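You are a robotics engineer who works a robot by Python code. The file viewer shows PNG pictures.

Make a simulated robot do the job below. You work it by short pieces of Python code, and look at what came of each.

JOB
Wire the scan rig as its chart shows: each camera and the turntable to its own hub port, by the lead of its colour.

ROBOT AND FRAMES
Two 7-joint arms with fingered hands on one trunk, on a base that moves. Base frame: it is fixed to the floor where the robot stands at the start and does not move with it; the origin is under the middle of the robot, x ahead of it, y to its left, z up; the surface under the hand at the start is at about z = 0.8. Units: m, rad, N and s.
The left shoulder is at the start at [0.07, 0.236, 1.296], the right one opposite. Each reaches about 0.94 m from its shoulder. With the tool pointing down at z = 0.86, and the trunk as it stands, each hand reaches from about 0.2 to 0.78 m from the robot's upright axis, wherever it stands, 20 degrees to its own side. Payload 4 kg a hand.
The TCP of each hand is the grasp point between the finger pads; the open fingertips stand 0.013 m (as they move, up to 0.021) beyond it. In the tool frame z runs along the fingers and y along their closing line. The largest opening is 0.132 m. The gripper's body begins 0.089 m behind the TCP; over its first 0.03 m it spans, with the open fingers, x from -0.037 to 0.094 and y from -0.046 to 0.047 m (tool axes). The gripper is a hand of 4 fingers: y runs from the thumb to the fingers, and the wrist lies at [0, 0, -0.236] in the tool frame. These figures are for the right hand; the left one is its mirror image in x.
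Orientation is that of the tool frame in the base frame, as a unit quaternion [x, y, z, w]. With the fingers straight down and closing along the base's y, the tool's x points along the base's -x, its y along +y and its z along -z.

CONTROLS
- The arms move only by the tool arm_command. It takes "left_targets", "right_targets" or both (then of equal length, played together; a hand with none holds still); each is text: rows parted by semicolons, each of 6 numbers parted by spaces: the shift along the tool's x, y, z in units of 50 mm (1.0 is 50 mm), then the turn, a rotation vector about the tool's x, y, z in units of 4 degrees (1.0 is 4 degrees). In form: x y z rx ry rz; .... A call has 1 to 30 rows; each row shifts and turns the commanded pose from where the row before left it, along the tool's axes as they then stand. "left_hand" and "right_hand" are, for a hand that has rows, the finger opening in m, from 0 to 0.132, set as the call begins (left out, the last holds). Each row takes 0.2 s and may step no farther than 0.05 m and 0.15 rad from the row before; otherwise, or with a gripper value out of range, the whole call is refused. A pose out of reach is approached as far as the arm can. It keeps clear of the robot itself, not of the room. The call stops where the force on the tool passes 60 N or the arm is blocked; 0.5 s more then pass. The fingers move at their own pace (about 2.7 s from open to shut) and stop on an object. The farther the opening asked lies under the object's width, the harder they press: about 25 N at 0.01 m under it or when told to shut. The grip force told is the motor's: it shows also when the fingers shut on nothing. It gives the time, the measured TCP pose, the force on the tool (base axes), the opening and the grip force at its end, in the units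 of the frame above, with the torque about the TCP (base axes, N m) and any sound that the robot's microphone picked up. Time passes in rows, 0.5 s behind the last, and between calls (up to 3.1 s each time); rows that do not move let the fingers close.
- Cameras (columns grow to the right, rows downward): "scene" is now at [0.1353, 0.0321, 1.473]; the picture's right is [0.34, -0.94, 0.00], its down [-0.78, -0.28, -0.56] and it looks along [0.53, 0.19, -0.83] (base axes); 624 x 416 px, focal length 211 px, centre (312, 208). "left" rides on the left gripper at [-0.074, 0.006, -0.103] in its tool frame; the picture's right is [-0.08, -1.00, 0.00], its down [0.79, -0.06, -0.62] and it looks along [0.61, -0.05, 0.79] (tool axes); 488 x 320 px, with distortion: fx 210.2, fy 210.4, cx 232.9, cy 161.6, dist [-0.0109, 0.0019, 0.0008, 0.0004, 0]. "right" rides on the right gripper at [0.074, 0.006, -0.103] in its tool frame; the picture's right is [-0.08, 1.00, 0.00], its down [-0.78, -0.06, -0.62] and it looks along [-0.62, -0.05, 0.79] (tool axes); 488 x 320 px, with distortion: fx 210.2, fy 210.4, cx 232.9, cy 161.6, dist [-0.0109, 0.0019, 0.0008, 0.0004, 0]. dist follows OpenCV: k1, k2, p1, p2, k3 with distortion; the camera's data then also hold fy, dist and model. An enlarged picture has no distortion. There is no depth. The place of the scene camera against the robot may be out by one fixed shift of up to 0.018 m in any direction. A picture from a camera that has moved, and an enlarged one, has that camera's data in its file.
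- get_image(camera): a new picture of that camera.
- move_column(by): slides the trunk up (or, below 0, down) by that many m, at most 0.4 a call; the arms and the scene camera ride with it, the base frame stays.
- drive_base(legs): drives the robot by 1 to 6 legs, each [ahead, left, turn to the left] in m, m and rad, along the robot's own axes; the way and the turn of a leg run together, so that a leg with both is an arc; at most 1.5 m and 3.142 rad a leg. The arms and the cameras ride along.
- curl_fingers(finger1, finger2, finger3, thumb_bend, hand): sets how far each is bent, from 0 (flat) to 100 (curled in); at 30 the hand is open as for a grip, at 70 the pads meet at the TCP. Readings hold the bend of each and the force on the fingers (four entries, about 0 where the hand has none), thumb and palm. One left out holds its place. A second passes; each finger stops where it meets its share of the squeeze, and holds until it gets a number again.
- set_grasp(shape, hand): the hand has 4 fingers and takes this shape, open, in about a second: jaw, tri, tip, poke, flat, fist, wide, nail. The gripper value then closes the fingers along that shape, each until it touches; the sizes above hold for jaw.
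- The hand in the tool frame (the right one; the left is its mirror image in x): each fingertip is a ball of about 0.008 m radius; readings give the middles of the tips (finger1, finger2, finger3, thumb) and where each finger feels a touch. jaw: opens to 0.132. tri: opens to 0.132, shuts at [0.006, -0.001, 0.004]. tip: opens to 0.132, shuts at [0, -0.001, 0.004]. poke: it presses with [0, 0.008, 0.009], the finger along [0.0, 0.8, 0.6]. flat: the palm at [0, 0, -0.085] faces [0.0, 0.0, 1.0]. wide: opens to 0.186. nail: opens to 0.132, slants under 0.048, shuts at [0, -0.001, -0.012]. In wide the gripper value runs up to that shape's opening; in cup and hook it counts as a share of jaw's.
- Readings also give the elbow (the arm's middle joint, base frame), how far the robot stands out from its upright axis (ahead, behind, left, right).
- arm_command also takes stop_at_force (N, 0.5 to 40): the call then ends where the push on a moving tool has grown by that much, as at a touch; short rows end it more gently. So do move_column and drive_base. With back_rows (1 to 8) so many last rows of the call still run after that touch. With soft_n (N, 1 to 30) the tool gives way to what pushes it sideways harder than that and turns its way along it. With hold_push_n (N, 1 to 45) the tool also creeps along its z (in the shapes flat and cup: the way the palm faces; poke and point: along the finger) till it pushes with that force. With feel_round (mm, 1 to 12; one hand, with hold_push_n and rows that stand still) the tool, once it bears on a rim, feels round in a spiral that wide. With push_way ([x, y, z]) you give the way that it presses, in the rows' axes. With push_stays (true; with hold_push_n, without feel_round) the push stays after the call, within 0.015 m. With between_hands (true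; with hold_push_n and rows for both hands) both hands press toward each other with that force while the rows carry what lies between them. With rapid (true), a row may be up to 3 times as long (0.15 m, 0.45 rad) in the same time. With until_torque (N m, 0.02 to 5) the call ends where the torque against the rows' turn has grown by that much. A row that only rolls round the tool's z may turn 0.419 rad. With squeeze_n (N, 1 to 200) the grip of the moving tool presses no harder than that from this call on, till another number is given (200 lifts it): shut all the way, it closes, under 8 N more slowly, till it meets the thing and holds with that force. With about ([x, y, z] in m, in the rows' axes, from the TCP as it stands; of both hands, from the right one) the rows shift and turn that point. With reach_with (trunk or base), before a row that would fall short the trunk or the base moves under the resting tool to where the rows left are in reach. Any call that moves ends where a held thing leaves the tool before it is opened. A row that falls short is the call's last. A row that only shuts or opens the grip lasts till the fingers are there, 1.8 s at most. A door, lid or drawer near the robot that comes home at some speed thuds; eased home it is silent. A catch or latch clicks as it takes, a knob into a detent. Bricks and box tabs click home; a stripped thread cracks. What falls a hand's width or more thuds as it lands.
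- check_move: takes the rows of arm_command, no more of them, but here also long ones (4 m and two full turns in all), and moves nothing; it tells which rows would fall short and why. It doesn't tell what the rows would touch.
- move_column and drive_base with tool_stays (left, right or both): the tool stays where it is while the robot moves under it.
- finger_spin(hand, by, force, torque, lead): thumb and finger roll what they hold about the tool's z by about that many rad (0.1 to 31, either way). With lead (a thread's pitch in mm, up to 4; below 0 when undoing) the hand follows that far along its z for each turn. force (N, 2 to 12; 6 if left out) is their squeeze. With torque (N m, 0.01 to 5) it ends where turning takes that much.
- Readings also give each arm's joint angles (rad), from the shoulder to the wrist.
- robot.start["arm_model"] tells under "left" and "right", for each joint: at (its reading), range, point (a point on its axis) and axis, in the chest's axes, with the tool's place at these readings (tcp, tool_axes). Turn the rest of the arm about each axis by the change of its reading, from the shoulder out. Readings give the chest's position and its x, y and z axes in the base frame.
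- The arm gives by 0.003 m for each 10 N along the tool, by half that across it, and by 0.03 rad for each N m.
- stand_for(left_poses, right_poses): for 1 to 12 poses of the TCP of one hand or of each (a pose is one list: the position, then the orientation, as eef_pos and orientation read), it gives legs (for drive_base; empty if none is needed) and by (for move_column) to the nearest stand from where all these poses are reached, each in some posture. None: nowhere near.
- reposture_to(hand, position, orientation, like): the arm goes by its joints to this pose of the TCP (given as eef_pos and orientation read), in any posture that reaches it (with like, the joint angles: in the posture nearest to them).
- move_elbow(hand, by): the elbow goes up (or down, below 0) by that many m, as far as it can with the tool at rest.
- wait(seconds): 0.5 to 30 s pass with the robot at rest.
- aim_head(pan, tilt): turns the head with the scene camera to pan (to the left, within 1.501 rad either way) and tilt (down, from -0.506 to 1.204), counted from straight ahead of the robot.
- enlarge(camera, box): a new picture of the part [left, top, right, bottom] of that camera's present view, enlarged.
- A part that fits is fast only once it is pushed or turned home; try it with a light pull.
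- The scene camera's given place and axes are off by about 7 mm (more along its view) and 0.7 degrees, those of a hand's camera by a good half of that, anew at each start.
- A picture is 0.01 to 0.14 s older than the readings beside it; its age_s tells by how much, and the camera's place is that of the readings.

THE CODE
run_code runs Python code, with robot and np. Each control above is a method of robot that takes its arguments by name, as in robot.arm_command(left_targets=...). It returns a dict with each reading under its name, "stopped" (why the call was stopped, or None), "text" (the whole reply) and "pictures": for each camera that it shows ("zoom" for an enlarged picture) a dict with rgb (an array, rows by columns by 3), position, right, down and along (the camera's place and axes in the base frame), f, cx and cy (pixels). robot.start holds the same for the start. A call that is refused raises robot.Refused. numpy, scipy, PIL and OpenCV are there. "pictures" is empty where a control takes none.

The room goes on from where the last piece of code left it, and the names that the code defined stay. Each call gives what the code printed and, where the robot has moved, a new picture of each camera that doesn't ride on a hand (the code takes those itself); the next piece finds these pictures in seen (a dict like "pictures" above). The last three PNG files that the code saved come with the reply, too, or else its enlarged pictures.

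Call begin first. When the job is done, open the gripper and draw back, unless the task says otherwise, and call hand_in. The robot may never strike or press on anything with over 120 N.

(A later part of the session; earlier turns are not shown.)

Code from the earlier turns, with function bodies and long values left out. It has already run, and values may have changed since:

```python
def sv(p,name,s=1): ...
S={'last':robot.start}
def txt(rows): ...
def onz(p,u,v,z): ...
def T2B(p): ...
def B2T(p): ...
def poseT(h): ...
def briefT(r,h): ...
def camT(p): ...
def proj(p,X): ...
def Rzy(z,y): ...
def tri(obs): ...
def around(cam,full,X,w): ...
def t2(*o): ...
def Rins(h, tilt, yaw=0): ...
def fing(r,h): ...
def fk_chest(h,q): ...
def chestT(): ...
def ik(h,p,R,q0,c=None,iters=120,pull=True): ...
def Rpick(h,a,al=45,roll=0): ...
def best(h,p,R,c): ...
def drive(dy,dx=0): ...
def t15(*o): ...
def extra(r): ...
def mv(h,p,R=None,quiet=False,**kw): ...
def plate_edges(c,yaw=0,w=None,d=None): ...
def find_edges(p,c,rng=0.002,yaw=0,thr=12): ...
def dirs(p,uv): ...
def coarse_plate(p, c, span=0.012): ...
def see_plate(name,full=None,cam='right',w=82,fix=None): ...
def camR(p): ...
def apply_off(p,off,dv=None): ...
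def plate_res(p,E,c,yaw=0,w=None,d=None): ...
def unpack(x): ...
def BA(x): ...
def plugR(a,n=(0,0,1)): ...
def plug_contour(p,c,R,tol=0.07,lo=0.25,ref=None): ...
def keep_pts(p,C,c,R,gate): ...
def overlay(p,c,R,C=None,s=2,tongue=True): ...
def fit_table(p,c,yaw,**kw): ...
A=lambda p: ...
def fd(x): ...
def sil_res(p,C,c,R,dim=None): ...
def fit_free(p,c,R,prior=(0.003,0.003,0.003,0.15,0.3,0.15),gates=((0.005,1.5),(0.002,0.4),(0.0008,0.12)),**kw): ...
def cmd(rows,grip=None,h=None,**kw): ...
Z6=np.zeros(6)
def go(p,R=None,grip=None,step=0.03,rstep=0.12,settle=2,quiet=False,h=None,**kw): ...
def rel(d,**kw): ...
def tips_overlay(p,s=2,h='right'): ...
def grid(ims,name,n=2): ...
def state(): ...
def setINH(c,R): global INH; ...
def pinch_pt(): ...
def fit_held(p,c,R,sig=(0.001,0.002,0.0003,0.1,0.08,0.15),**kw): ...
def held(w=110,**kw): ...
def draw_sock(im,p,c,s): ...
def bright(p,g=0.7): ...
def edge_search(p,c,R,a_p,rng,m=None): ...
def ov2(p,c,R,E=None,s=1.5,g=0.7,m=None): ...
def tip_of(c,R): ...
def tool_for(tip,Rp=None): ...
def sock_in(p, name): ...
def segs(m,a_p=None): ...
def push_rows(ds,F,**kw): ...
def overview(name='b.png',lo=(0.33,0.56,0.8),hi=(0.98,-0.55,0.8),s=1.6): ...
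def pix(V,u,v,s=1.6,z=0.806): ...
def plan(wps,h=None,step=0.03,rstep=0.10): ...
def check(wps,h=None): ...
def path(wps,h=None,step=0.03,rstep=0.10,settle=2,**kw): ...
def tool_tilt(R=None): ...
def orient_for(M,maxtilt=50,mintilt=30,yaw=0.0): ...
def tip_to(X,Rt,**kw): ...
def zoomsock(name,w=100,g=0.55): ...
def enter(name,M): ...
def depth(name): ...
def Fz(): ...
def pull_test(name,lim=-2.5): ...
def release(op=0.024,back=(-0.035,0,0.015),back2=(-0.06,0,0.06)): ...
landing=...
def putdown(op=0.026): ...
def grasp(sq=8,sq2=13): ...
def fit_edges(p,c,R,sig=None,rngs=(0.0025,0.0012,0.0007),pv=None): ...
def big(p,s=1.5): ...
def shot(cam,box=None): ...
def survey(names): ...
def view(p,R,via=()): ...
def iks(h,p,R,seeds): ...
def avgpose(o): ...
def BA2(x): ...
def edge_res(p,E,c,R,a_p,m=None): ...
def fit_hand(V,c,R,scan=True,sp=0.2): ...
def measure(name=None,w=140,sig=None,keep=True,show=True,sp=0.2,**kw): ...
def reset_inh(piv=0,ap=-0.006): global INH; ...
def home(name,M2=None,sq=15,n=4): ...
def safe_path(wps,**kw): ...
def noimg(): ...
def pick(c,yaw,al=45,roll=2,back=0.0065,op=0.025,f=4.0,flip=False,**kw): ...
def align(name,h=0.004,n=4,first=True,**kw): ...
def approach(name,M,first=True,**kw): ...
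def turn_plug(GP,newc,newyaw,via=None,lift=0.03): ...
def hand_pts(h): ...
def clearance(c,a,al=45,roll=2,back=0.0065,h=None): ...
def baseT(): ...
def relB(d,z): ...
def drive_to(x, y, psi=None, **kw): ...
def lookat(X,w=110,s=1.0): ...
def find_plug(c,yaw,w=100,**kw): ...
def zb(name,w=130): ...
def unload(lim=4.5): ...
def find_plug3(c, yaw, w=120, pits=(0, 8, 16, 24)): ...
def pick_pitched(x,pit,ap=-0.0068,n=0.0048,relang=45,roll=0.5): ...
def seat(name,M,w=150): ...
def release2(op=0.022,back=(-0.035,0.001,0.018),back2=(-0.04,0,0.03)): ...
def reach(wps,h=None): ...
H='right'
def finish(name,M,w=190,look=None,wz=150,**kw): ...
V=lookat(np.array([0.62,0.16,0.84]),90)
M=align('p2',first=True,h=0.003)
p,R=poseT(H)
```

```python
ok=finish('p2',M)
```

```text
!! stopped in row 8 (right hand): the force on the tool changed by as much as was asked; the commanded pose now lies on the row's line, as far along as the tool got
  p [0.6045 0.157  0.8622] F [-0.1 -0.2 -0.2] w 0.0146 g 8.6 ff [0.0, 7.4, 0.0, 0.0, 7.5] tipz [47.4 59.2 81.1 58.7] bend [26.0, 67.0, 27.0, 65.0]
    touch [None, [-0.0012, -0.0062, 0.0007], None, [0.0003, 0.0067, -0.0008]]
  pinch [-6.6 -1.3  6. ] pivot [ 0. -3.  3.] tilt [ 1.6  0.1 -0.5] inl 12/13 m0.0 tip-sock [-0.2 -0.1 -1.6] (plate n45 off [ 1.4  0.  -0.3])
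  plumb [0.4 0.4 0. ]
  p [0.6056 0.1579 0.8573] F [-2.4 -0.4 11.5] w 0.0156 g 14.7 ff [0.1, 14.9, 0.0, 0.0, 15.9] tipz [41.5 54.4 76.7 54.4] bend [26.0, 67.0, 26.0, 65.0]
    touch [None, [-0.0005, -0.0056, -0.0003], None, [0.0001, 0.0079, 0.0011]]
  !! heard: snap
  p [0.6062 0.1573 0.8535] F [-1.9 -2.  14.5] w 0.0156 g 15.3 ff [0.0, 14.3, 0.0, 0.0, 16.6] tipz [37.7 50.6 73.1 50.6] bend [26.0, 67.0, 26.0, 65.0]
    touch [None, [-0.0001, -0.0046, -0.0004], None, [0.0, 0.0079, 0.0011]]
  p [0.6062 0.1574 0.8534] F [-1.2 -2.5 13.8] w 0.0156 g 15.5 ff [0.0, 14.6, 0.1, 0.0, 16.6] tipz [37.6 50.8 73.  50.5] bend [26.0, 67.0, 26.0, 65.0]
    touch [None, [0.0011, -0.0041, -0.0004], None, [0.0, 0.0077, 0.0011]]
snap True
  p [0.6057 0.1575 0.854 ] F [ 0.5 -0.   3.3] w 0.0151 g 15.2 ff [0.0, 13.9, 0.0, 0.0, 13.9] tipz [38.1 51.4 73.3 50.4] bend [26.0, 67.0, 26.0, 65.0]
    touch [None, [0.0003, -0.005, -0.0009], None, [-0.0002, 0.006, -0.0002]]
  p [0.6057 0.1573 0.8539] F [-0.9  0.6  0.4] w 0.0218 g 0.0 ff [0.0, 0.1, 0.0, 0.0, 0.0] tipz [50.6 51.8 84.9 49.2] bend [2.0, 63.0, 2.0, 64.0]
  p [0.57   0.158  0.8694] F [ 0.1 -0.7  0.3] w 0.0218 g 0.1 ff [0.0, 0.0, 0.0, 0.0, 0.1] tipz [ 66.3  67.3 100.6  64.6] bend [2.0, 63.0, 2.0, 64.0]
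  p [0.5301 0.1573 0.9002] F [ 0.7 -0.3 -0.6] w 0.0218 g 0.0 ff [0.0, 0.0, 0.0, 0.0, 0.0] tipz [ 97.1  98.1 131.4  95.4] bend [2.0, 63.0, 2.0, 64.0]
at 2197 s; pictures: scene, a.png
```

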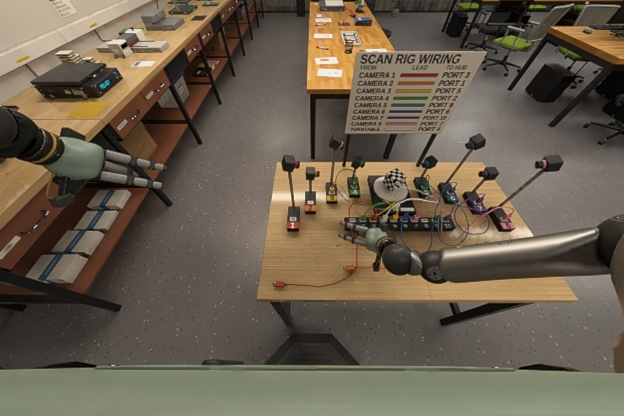

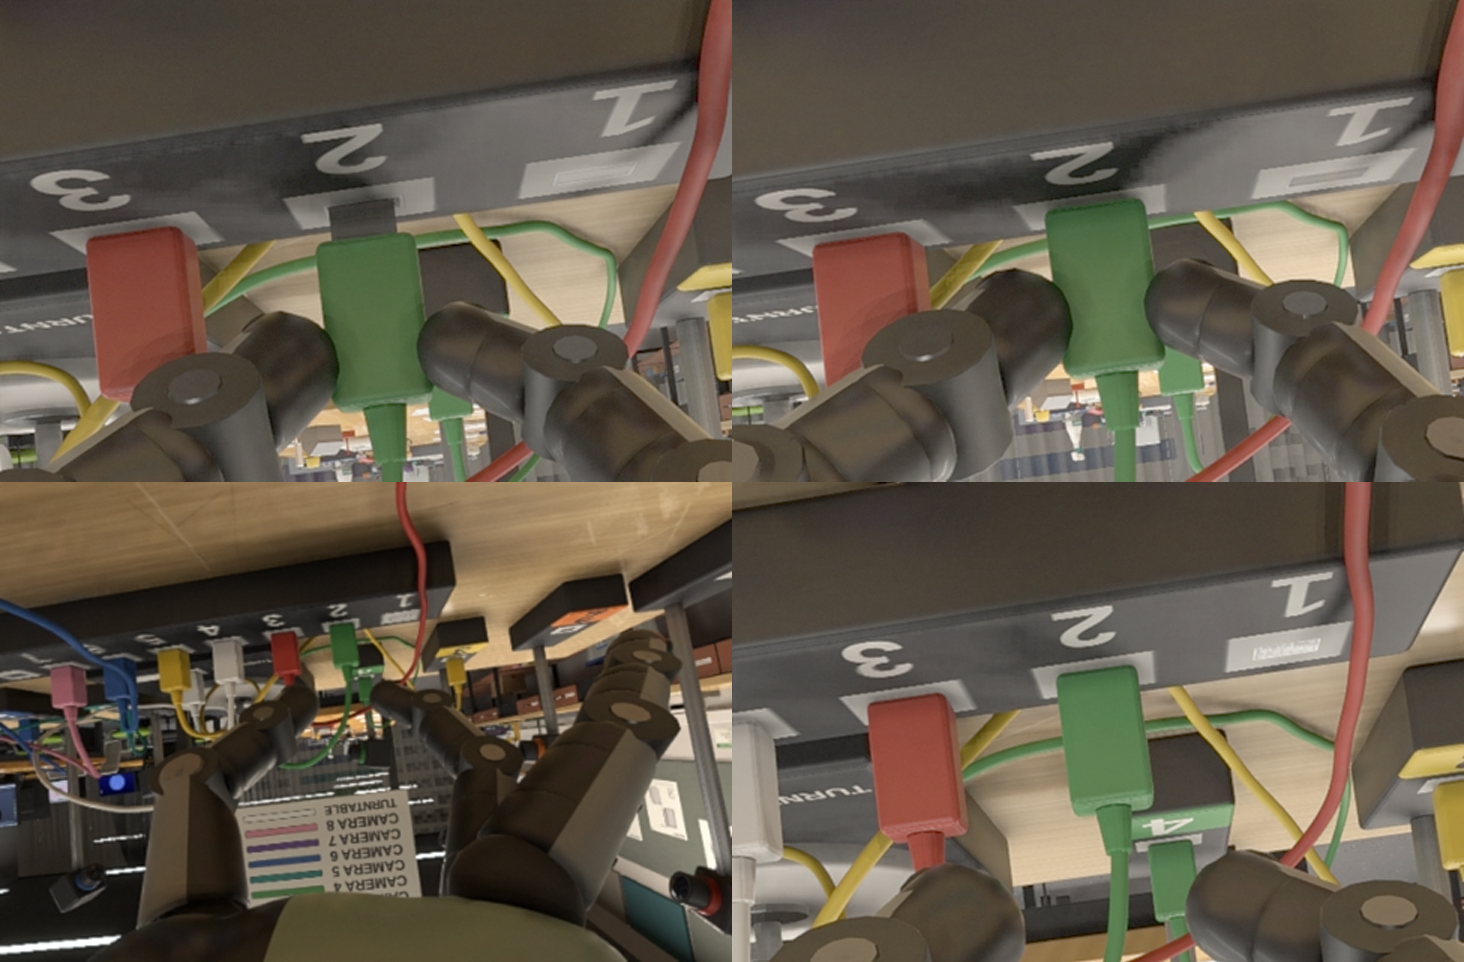

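```python
safe_path([(np.array([0.48,0.10,0.96]),Rins(H,35,0)),(np.array([0.46,-0.1,1.0]),Rins(H,15,0))],step=0.02,rstep=0.08,stop_at_force=5); state()
OV=overview('b.png')
V=lookat(np.array([0.52,0.28,0.82]),150); sv(V,'a.png',1.6)
```

```text
t 2210.4 right T [ 0.4606 -0.099   0.9999] y [-0.003  1.     0.   ] z [ 0.264  0.001 -0.964] F [-0.2  0.3  0.4] w 0.0218 g 0.0 stop None
   q [1.415, 1.506, -1.679, 1.991, -1.091, -0.232, 0.428] elbow [ 0.13 -0.22  1.37]
  p [ 0.4606 -0.099   0.9999] F [-0.2  0.3  0.4] w 0.0218 g 0.0 ff [0.0, 0.1, 0.1, 0.1, 0.0] tipz [205.  195.1 217.1 195.6] bend [2.0, 63.0, 2.0, 64.0]
at 2210 s; pictures: scene, b.png, a.png
```

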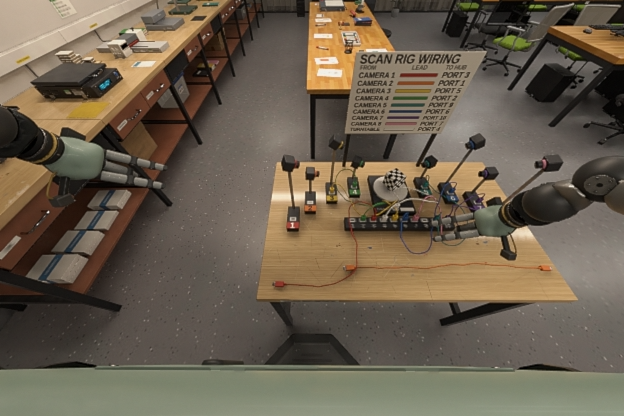

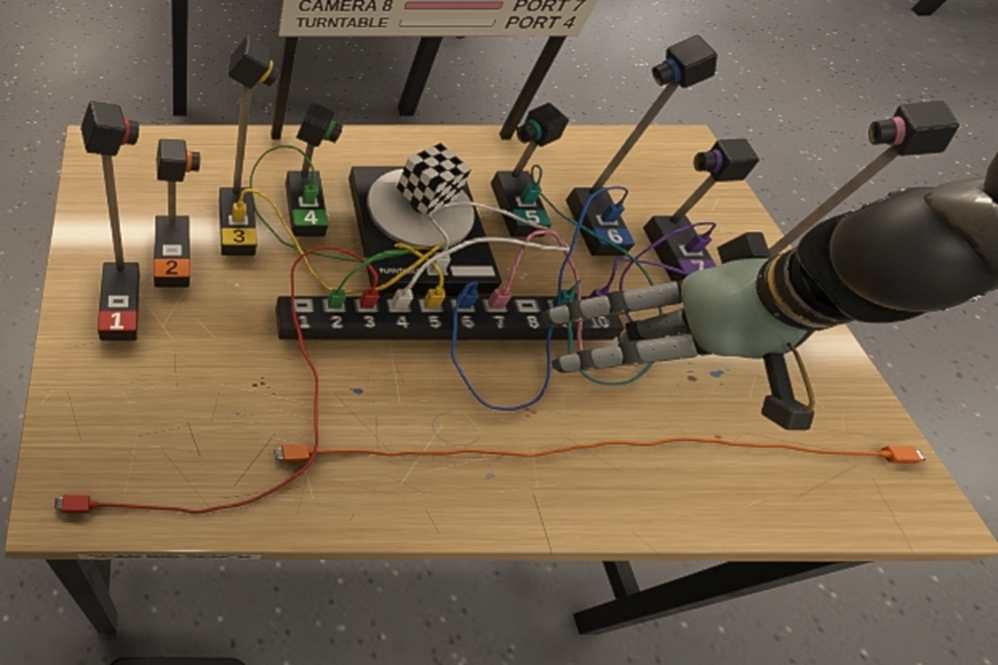

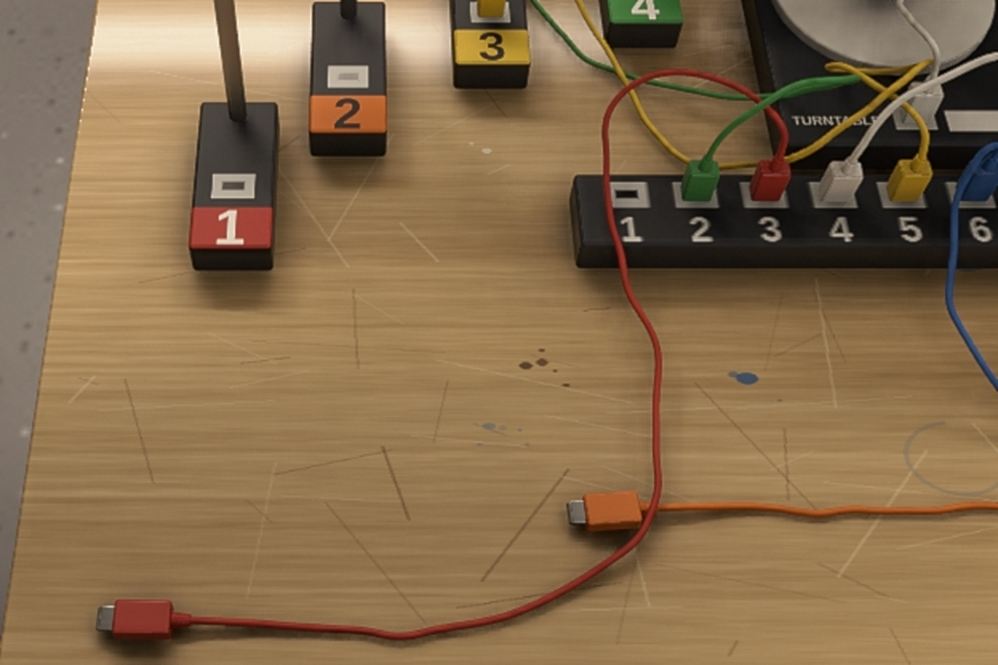

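```python
print(pix(OV,74,503), pix(OV,295,453), pix(OV,903,455))
safe_path([(relB((0.48,-0.46),1.10),Rins(H,25,0))],step=0.02,rstep=0.08,stop_at_force=5)
H='left'; print(poseT(H)[0]); state()
a=np.array([0,1.,0]); Rg=Rpick(H,a,0,4)
wps=[(np.array([0.42,0.62,1.02]),Rpick(H,[-0.7,0.7,0],0,0)),(np.array([0.364,0.475,0.90]),Rg)]
r=robot.check_move(**{H+'_targets':txt(plan(wps,H,step=0.12,rstep=0.35))}); print(r['text'][:400])
```

```text
[0.3616 0.479  0.806 ] [0.42   0.2228 0.806 ] [ 0.4191 -0.4955  0.806 ]
t 2215.1 right T [ 0.4898 -0.0975  1.1012] y [-0.003  1.    -0.001] z [ 0.416  0.    -0.909] F [ 0.2 -0.3  0.6] w 0.0218 g 0.1 stop None
   q [1.522, 1.587, -1.508, 2.098, -1.203, -0.199, 0.473] elbow [ 0.1  -0.22  1.39]
[0.5055 0.8199 1.1823]
  p [0.5055 0.8199 1.1823] F [-1.   0.3 -1.2] w 0.0223 g 0.1 ff [0.0, 0.0, 0.1, 0.0, 0.0] tipz [382.9 377.  399.3 378.2] bend [1.0, 63.0, 3.0, 64.0]
every row is in reach
left fingertips at the last pose, as now bent (base frame): [[0.123, 0.548, 0.919], [0.208, 0.547, 0.896], [0.137, 0.504, 0.916], [0.247, 0.558, 0.895]]
at 2215 s; pictures: scene
```

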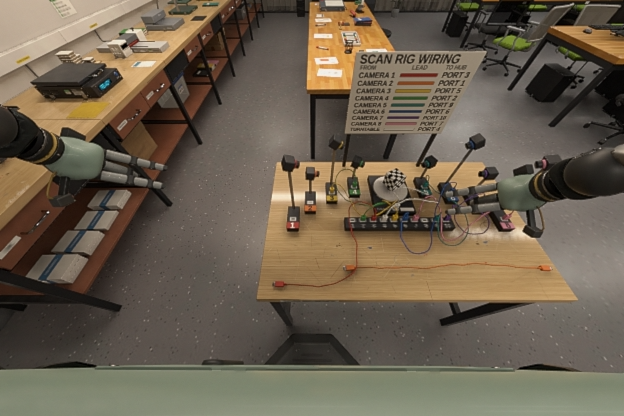

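```python
safe_path(wps,step=0.025,rstep=0.1,stop_at_force=5); state()
c,Rp,V,K,rms=find_plug(np.array([0.3616,0.479,0.806]),np.pi/2,w=100); print(c,np.rad2deg(np.arctan2(*Rp.apply([1,0,0])[1::-1])),len(K),rms)
grid([ov2(V,c,Rp,K),landing(shot(H),c,Rp,al=0,roll=4,back=0.002)],'a.png',2)
```

```text
t 2235.2 left T [0.3649 0.474  0.9002] y [-0.998 -0.001  0.067] z [-0.067  0.002 -0.998] F [ 0.  -0.2  0.5] w 0.0223 g 0.1 stop None
   q [1.464, 0.469, -2.051, 2.037, -1.133, -0.251, -0.054] elbow [0.4  0.73 1.33]
  p [0.3649 0.474  0.9002] F [ 0.  -0.2  0.5] w 0.0223 g 0.1 ff [0.0, 0.0, 0.1, 0.1, 0.0] tipz [118.6  96.  115.4  94. ] bend [1.0, 63.0, 3.0, 64.0]
[0.3639 0.4734 0.806 ] 89.62115023736801 23 0.10811173205670707
at 2235 s; pictures: scene, a.png
```

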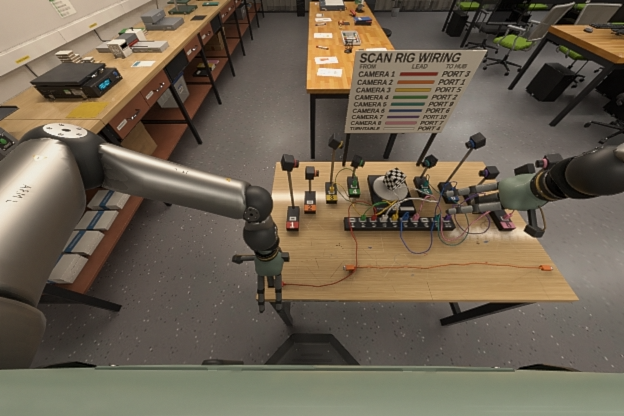

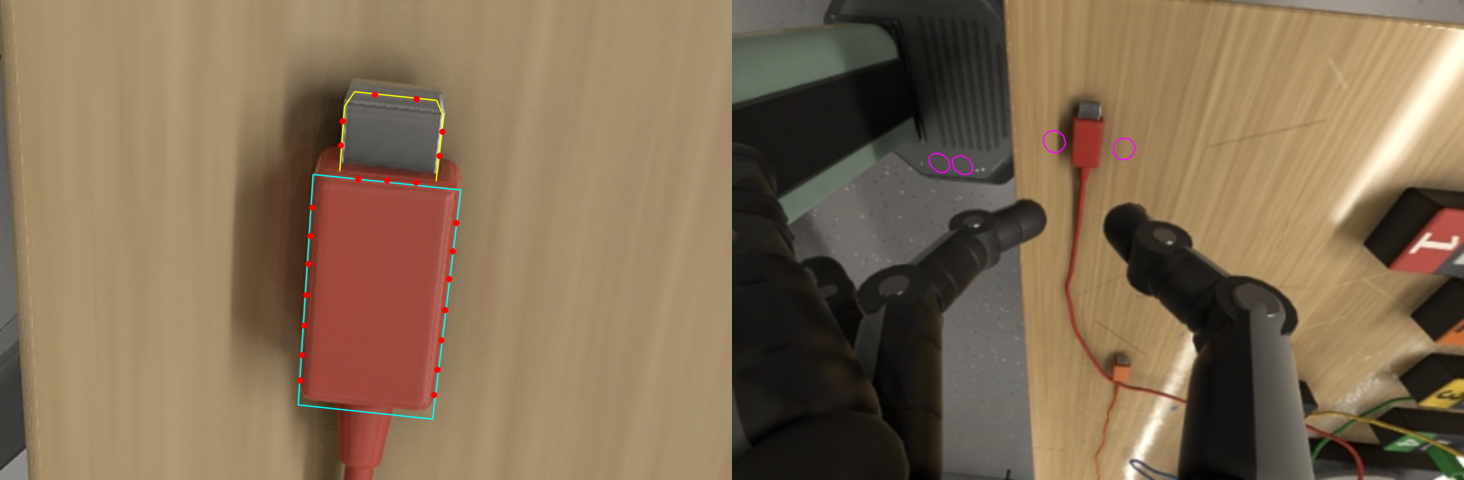

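```python
GP=pick(c,np.deg2rad(89.6),al=0,roll=4,back=0.002)
p0,R0=poseT(H); LOC=p0-GP[0]; print(LOC)
cmd([Z6]*6,grip=0.0,squeeze_n=7); state()
path([(p0+[0,0,0.03],R0)],step=0.006,settle=0); state()
safe_path([(np.array([0.40,0.52,0.90]),R0),(np.array([0.44,0.57,0.92]),R0)],step=0.01,stop_at_force=3); state()
V=lookat(np.array([0.50,0.35,0.82]),180); grid([big(V),big(shot(H))],'a.png',2)
```

```text
plug [0.3639 0.475  0.806 ] yaw 89.6
  !! stopped in row 7 (left hand): the force on the tool changed by as much as was asked; the commanded pose now lies on the row's line, as far along as the tool got
  p [0.3653 0.4762 0.815 ] F [0.9 0.3 1.8] w 0.0257 g 0.0 ff [0.0, 0.1, 0.0, 0.0, 1.4] tipz [33.2 10.3 30.1  8.6] bend [1.0, 63.0, 3.0, 62.0]
    touch [None, None, None, [0.0, -0.0017, 0.0102]]
[0.0011 0.0019 0.009 ]
  p [0.365  0.4763 0.8147] F [ 0.1  0.8 -0.6] w 0.0144 g 7.2 ff [0.1, 6.0, 0.1, 0.0, 6.2] tipz [18.5 10.2 18.   9.8] bend [20.0, 66.0, 18.0, 65.0]
    touch [None, [-0.0006, -0.0064, -0.0008], None, [-0.0003, 0.007, 0.0008]]
t 2245.5 left T [0.3659 0.475  0.8466] y [-0.998  0.008  0.067] z [-0.067 -0.001 -0.998] F [-0.1  0.   0.9] w 0.0144 g 7.1 stop None
   q [1.339, 0.44, -2.091, 1.887, -1.044, -0.321, -0.18] elbow [0.39 0.72 1.3 ]
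  p [0.3659 0.475  0.8466] F [-0.1  0.   0.9] w 0.0144 g 7.1 ff [0.0, 6.2, 0.1, 0.1, 6.0] tipz [46.8 42.1 49.9 41.7] bend [27.0, 66.0, 18.0, 65.0]
    touch [None, [0.0003, -0.0057, 0.0006], None, [0.0001, 0.0076, 0.0012]]
t 2252.0 left T [0.4396 0.569  0.9188] y [-0.998  0.008  0.067] z [-0.067 -0.001 -0.998] F [-0.9 -0.3  0.3] w 0.0144 g 7.2 stop None
   q [1.539, 0.689, -2.068, 1.89, -1.107, -0.12, -0.417] elbow [0.36 0.8  1.37]
  p [0.4396 0.569  0.9188] F [-0.9 -0.3  0.3] w 0.0144 g 7.2 ff [0.0, 6.1, 0.0, 0.1, 6.1] tipz [119.  114.3 122.1 113.9] bend [27.0, 66.0, 18.0, 65.0]
    touch [None, [0.0004, -0.007, 0.0002], None, [-0.0005, 0.008, 0.0004]]
at 2252 s; pictures: scene, a.png
```

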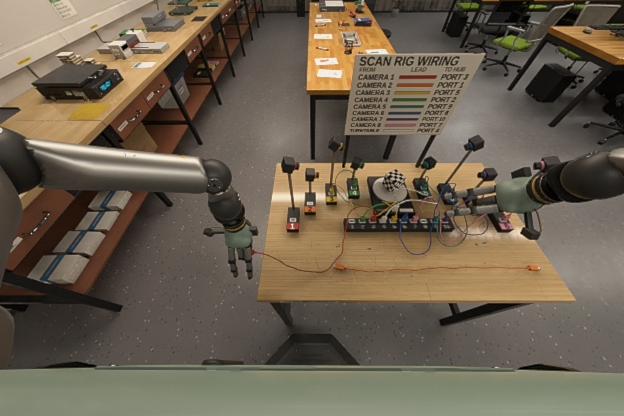

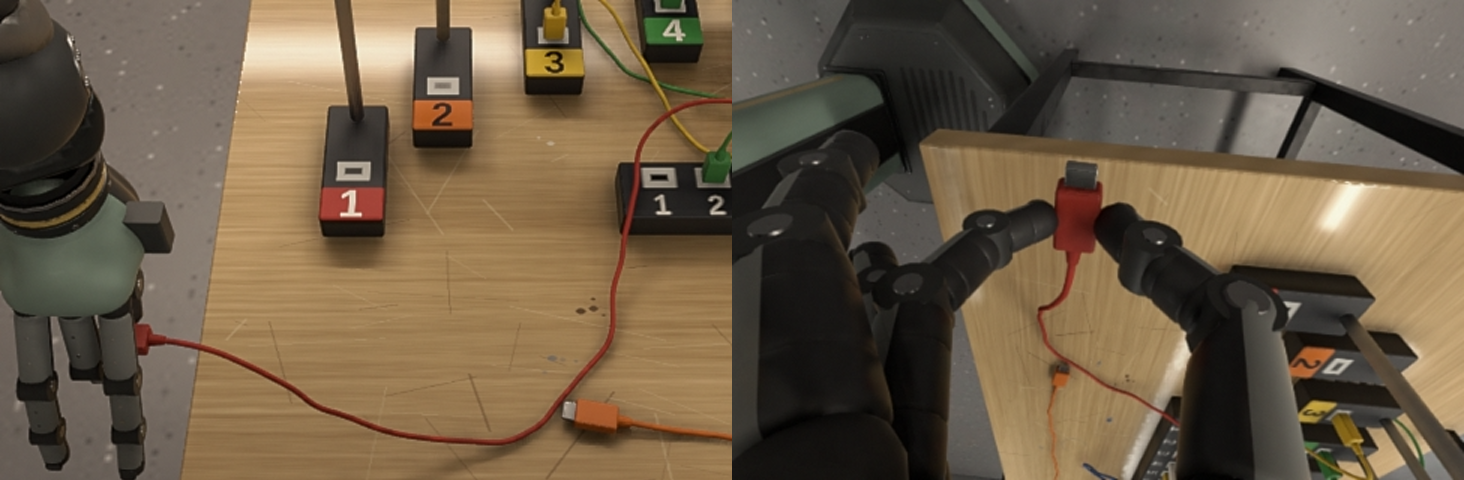

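```python
safe_path([(np.array([0.50,0.63,0.915]),R0)],step=0.008,stop_at_force=2.5); state()
V=lookat(np.array([0.54,0.35,0.82]),180); grid([big(V),big(shot(H))],'a.png',2)
```

```text
t 2256.5 left T [0.5009 0.6317 0.9153] y [-0.998  0.011  0.067] z [-0.067 -0.001 -0.998] F [-1.  -0.8  1. ] w 0.0144 g 7.1 stop None
   q [1.553, 0.731, -2.082, 1.656, -1.089, -0.005, -0.667] elbow [0.35 0.81 1.37]
  p [0.5009 0.6317 0.9153] F [-1.  -0.8  1. ] w 0.0144 g 7.1 ff [0.0, 6.2, 0.1, 0.0, 6.0] tipz [115.5 110.8 118.6 110.4] bend [27.0, 66.0, 18.0, 65.0]
    touch [None, [0.0, -0.0068, 0.0001], None, [-0.0001, 0.0073, 0.0008]]
at 2257 s; pictures: scene, a.png
```

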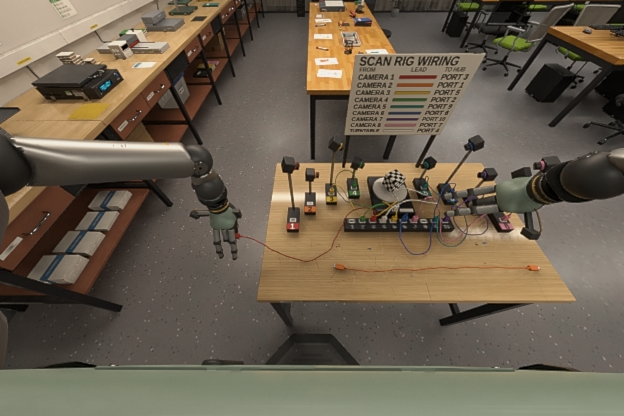

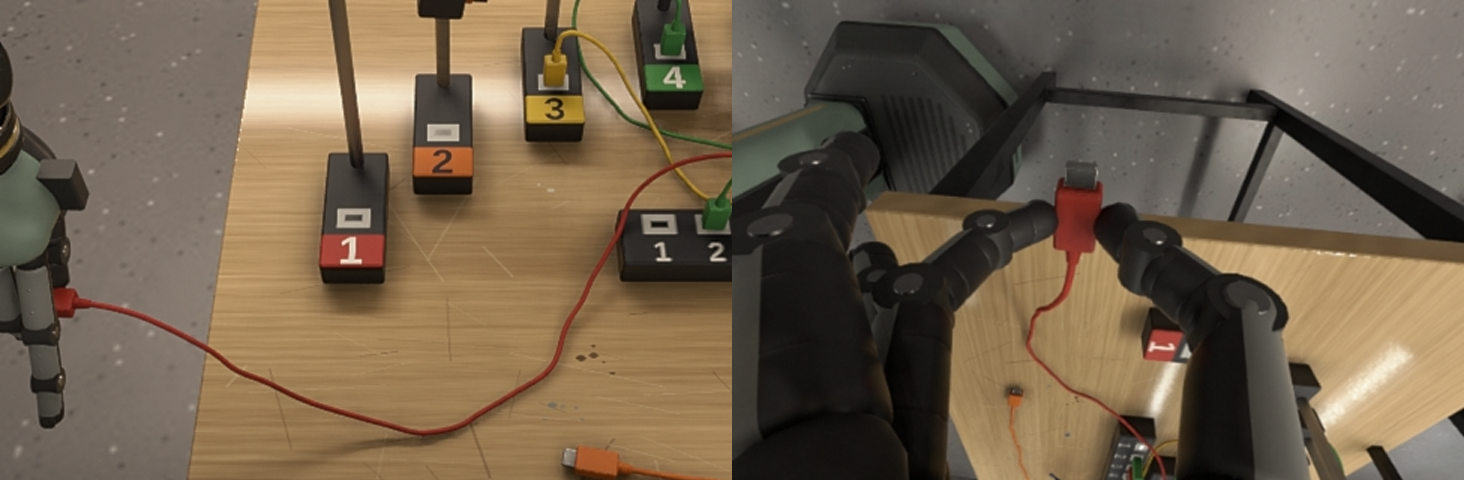

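```python
safe_path([(np.array([0.515,0.65,0.905]),R0)],step=0.006,stop_at_force=2.5); state()
REDLOC=LOC.copy(); REDR0=R0; REDGP=GP
OV=overview('b.png')
```

```text
t 2258.3 left T [0.5158 0.6475 0.9057] y [-0.998  0.008  0.061] z [-0.061  0.004 -0.998] F [ 0.2 -0.3  0.6] w 0.0144 g 7.0 stop None
   q [1.536, 0.733, -2.094, 1.583, -1.063, 0.01, -0.733] elbow [0.35 0.81 1.37]
  p [0.5158 0.6475 0.9057] F [ 0.2 -0.3  0.6] w 0.0144 g 7.0 ff [0.0, 6.1, 0.1, 0.0, 6.0] tipz [105.5 101.1 108.3 100.9] bend [27.0, 66.0, 18.0, 65.0]
    touch [None, [0.0, -0.0056, -0.0006], None, [0.0005, 0.0088, 0.0007]]
at 2258 s; pictures: scene, b.png
```

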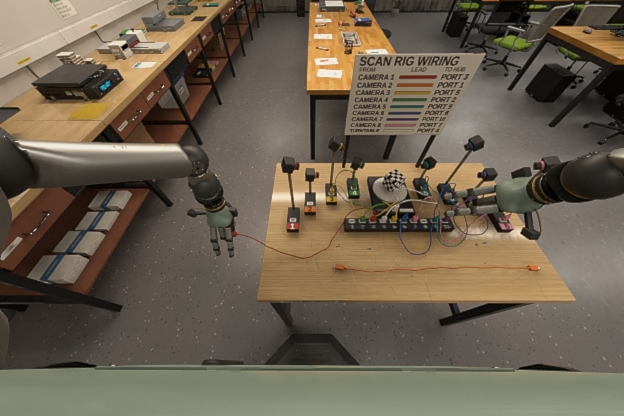

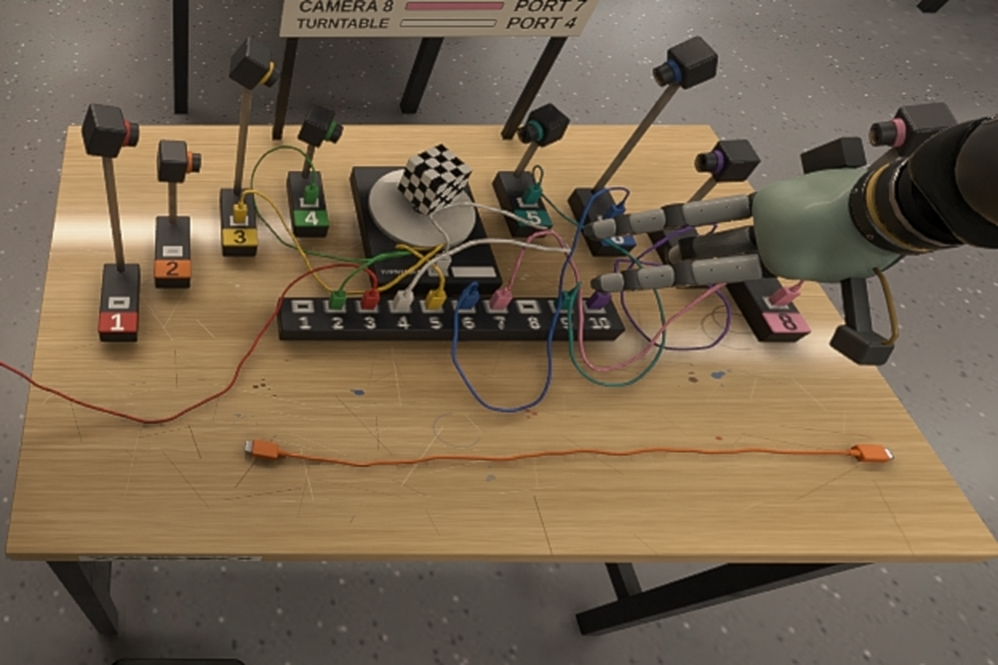

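```python
H='right'
c=pix(OV,263,449); t=pix(OV,247,447); yaw=np.arctan2(*(t-c)[1::-1]); print(c,np.rad2deg(yaw))
a=np.array([np.cos(yaw),np.sin(yaw),0]); Rg=Rpick(H,a,45,1.0)
wps=[(np.array([0.45,0.05,1.02]),Rins(H,0,-30)),(np.array([0.44,0.18,0.97]),Rpick(H,a,15,0)),(np.r_[(c-0.016*a)[:2],0.90],Rg)]
safe_path(wps,step=0.025,rstep=0.1,stop_at_force=5); state()
c,Rp,V,K,rms=find_plug(c,yaw,w=100); yaw=np.arctan2(*Rp.apply([1,0,0])[1::-1]); print(c,np.rad2deg(yaw),len(K),rms)
grid([ov2(V,c,Rp,K),landing(shot(H),c,Rp,al=45,roll=1,back=0.0065)],'a.png',2); print(poseT('left')[0],S['last']['left_gripper'] if 'left_gripper' in S['last'] else [k for k in S['last'] if k.startswith('left')])
```

```text
[0.4265 0.2608 0.806 ] 82.73233104458637
t 2275.4 right T [0.4254 0.2455 0.8986] y [ 0.992 -0.125  0.019] z [ 0.101  0.694 -0.713] F [-0.4  0.2  0.1] w 0.0218 g 0.1 stop None
   q [1.004, 1.04, -1.775, 1.894, -0.387, 0.07, 2.302] elbow [ 0.25 -0.16  1.28]
  p [0.4254 0.2455 0.8986] F [-0.4  0.2  0.1] w 0.0218 g 0.1 ff [0.0, 0.0, 0.1, 0.1, 0.1] tipz [125.   95.1  92.4  95.6] bend [2.0, 63.0, 2.0, 64.0]
[0.4295 0.2601 0.806 ] 79.6857396849158 25 0.08533732115529116
[0.5161 0.6478 0.9055] ['left_eef_pos', 'left_orientation', 'left_wrist_force', 'left_mean force', 'left_wrist_torque', 'left_width', 'left_gripper_force', 'left_shape', 'left_bend', 'left_finger forces', 'left_fingertips', 'left_touch', 'left_joint angles', 'left_elbow']
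at 2275 s; pictures: scene, a.png
```

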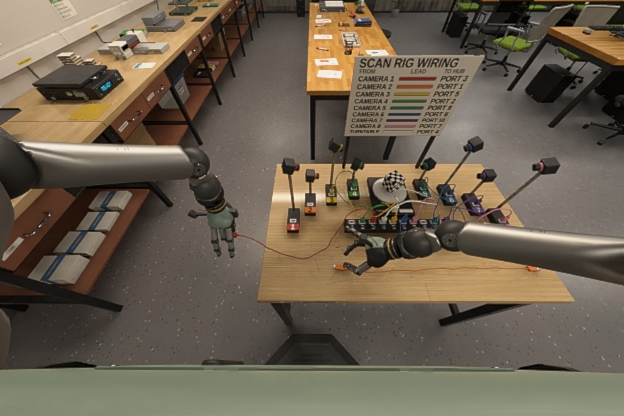

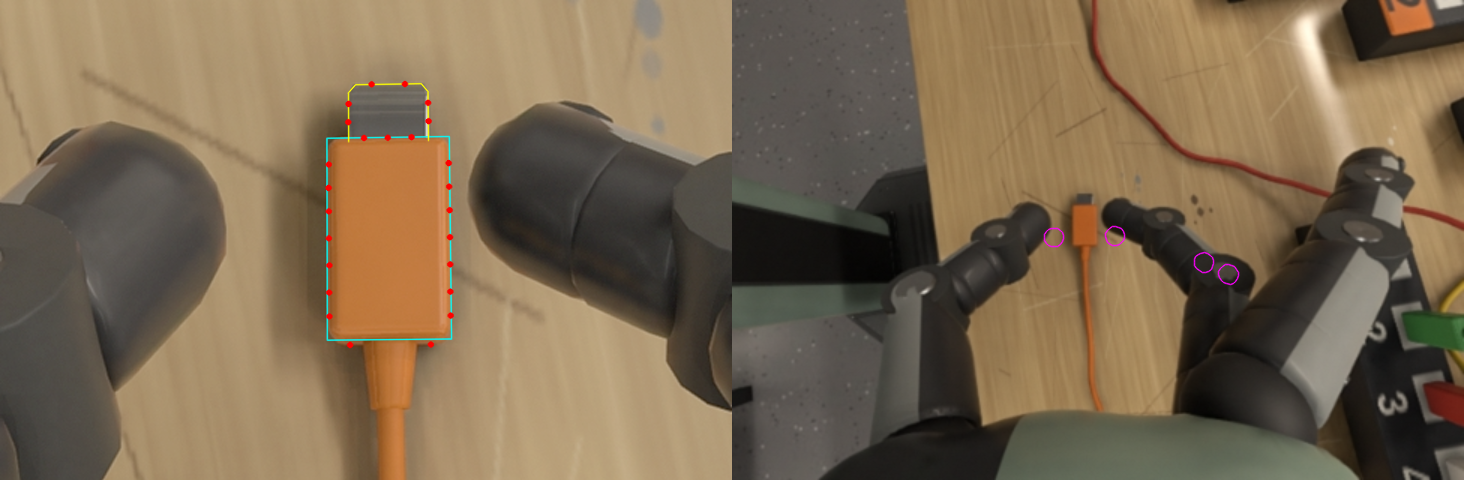

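```python
GP=pick(c,yaw,al=45,roll=1.0,op=0.024,f=4.5); M=grasp()
grid([M['im'],big(M['full'])],'a.png',2)
```

```text
plug [0.4295 0.2601 0.806 ] yaw 79.7
  !! stopped in row 9 (right hand): the force on the tool changed by as much as was asked; the commanded pose now lies on the row's line, as far along as the tool got
  p [0.4262 0.2494 0.8147] F [-0.1 -0.3  0.9] w 0.0253 g 0.1 ff [0.0, 0.0, 0.0, 0.0, 0.1] tipz [40.9 11.6  8.  11.4] bend [2.0, 63.0, 2.0, 62.0]
  pinch before closing [-6.7  0.6  5.2] rms 0.05
  p [0.4282 0.2488 0.8164] F [ 1.2 -0.9  3.4] w 0.0137 g 7.8 ff [0.0, 7.2, 3.6, 0.0, 7.2] tipz [32.1 13.6  6.4 13.4] bend [25.0, 67.0, 9.0, 65.0]
    touch [None, [-0.0006, -0.0058, 0.0009], [-0.0042, 0.0005, 0.0041], [-0.0006, 0.0071, 0.0003]]
  p [0.4268 0.2492 0.8357] F [-0.2  0.1 -1.5] w 0.0146 g 12.5 ff [0.1, 11.5, 0.1, 0.1, 11.6] tipz [49.2 32.7 18.6 32.9] bend [27.0, 67.0, 27.0, 65.0]
    touch [None, [-0.0013, -0.0043, 0.0006], None, [-0.0004, 0.0082, 0.0004]]
  pinch [-6.5 -0.9  6.3] pivot [ 0. -1.  2.] tilt [ 75.5 -65.6 -75.9] inl 19/19 m0.8
  rel. table [ 0.3 -0.6  1.7]
at 2287 s; pictures: scene, a.png
```

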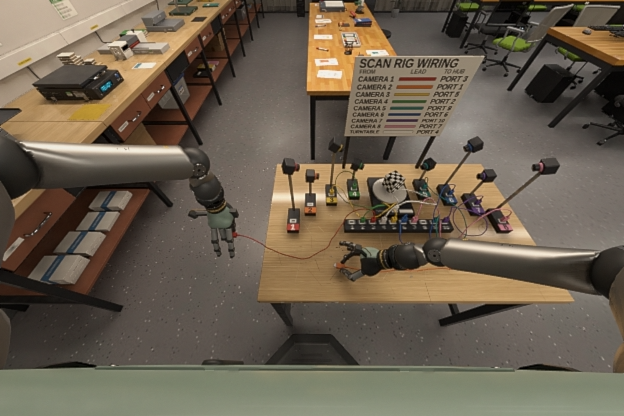

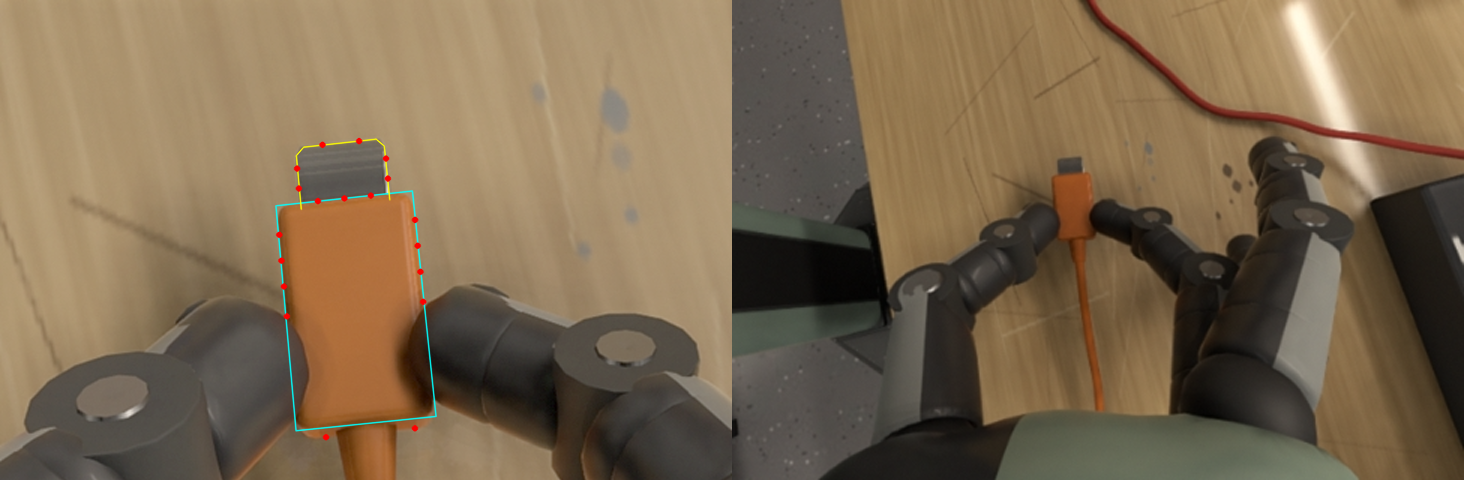

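```python
p,R=poseT(H)
safe_path([(p+[0,0.02,0.04],R),(np.array([0.43,0.36,0.93]),Rpick(H,[0,1,0],15,0)),(np.array([0.45,0.33,0.93]),Rins(H,0,-40)),(np.array([0.49,0.22,0.92]),Rins(H,28,0)),(np.array([0.54,0.2,0.91]),Rins(H,44,0))],step=0.015,rstep=0.08,stop_at_force=4); state()
V=lookat(np.array([0.57,0.18,0.83]),150)
grid([big(V),big(shot(H))],'a.png',2)
```

```text
t 2303.9 right T [0.5415 0.1999 0.9097] y [-0.003  1.     0.001] z [ 0.696  0.003 -0.718] F [ 0.7  0.  -0.1] w 0.0146 g 12.9 stop None
   q [1.417, 0.621, -2.314, 1.981, -0.291, -1.112, 0.852] elbow [ 0.37 -0.06  1.33]
  p [0.5415 0.1999 0.9097] F [ 0.7  0.  -0.1] w 0.0146 g 12.9 ff [0.1, 11.5, 0.1, 0.1, 11.5] tipz [ 89.8 105.5 123.1 106.8] bend [27.0, 67.0, 27.0, 65.0]
    touch [None, [-0.0008, -0.005, 0.0001], None, [-0.0003, 0.0073, 0.0001]]
at 2304 s; pictures: scene, a.png
```

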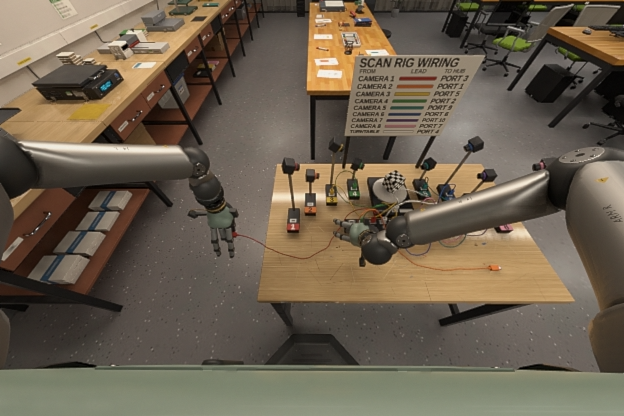

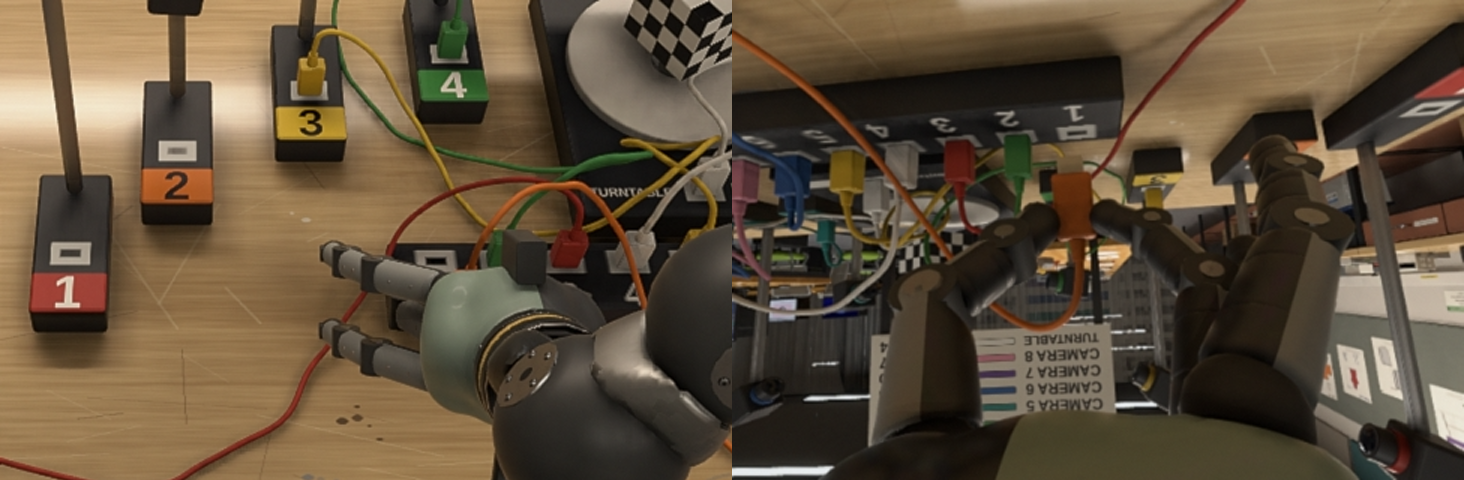

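```python
print(reach([(np.array([0.59,0.199,0.90]),Rins(H,46,0)),(np.array([0.606,0.199,0.852]),Rins(H,50,0))]))
print([j['range'] for j in robot.start['arm_model']['right']['joints']] if 'joints' in robot.start['arm_model']['right'] else robot.start['arm_model']['right'].keys())
safe_path([(np.array([0.588,0.199,0.90]),Rins(H,46,0))],step=0.01,rstep=0.08,stop_at_force=4); state()
M=measure('p1',sp=0.1)
V=lookat(np.array([0.62,0.18,0.83]),110)
grid([big(V),big(shot(H)),M['im']],'a.png',2)
```

```text
True
dict_keys(['at', 'range', 'point', 'axis', 'slides', 'tcp', 'tool_axes'])
t 2306.3 right T [0.5862 0.1993 0.9003] y [-0.002  1.    -0.004] z [ 0.714 -0.001 -0.7  ] F [0.6 0.2 0.4] w 0.0146 g 13.2 stop None
   q [1.339, 0.628, -2.225, 1.836, -0.201, -1.033, 0.689] elbow [ 0.36 -0.05  1.32]
  p [0.5862 0.1993 0.9003] F [0.6 0.2 0.4] w 0.0146 g 13.2 ff [0.0, 11.5, 0.0, 0.0, 11.5] tipz [ 79.7  96.1 113.7  97.6] bend [27.0, 67.0, 27.0, 65.0]
    touch [None, [-0.0013, -0.0043, 0.0006], None, [-0.0011, 0.0081, 0.0]]
  pinch [-6.9 -1.   6.3] pivot [-1. -0.  2.] tilt [0.  0.3 1.9] inl 16/19 m2.3 tip-sock [-16.8  -0.9  35.8] (plate n0 off [0. 0. 0.])
at 2306 s; pictures: scene, a.png
```

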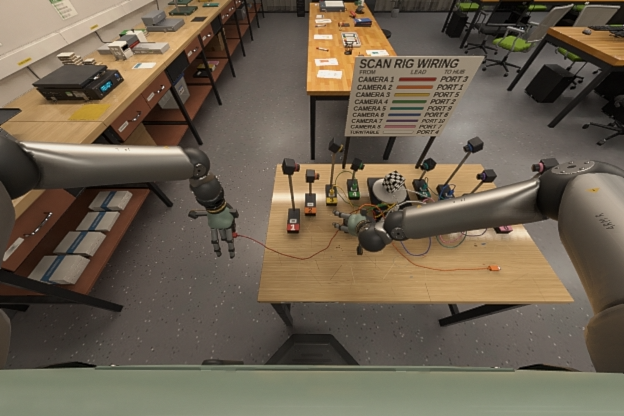

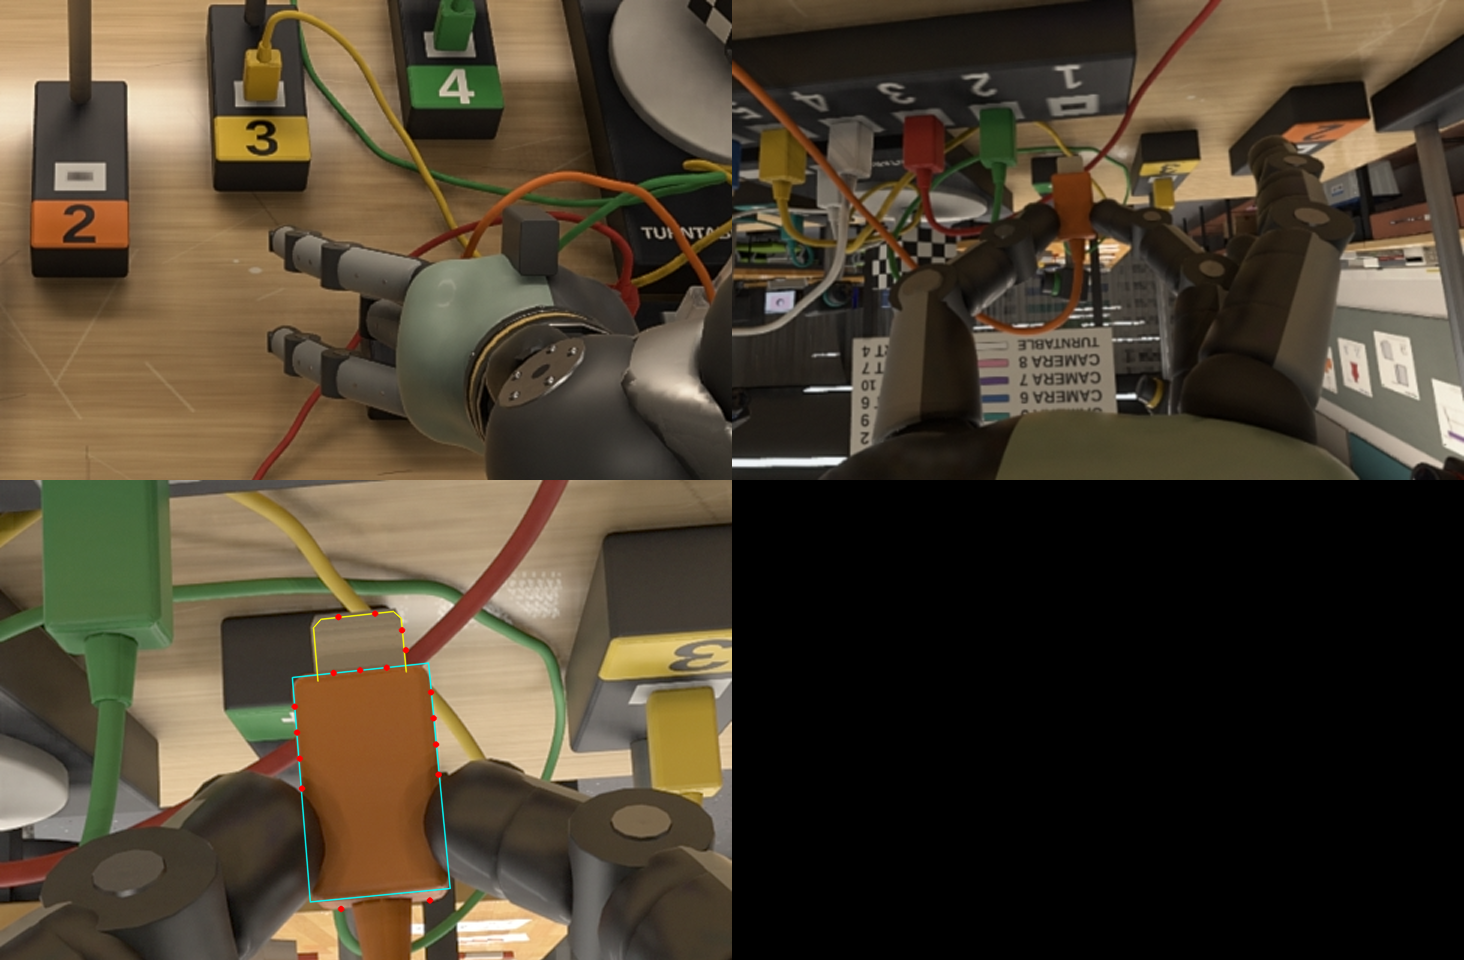

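```python
M=approach('p1',M,first=True)
V=lookat(np.array([0.62,0.18,0.84]),90)
grid([big(V),big(shot(H)),M['im']],'a.png',2)
```

```text
p [0.604  0.1994 0.8765] F [-0.4 -0.4  0. ] w 0.0146 g 13.2 ff [0.0, 11.6, 0.0, 0.1, 11.5] tipz [58.3 72.7 92.1 73.2] bend [27.0, 67.0, 27.0, 65.0]
    touch [None, [-0.0004, -0.0055, 0.0009], None, [-0.0002, 0.008, -0.0003]]
  pinch [-6.4 -1.   6. ] pivot [-0. -3.  2.] tilt [ 0.7 -3.   0.3] inl 17/19 m4.5 tip-sock [-2.1 -0.6 12.1] (plate n52 off [1.  0.7 0.1])
  pinch [-6.4 -1.   6. ] pivot [-1. -3.  2.] tilt [ 0.6 -0.2 -0.2] inl 17/19 m27.6 tip-sock [ 0.7 -0.5  3.9] (plate n52 off [ 1.3 -0.3 -0.4])
  tool tilt 48.0
at 2310 s; pictures: scene, a.png
```

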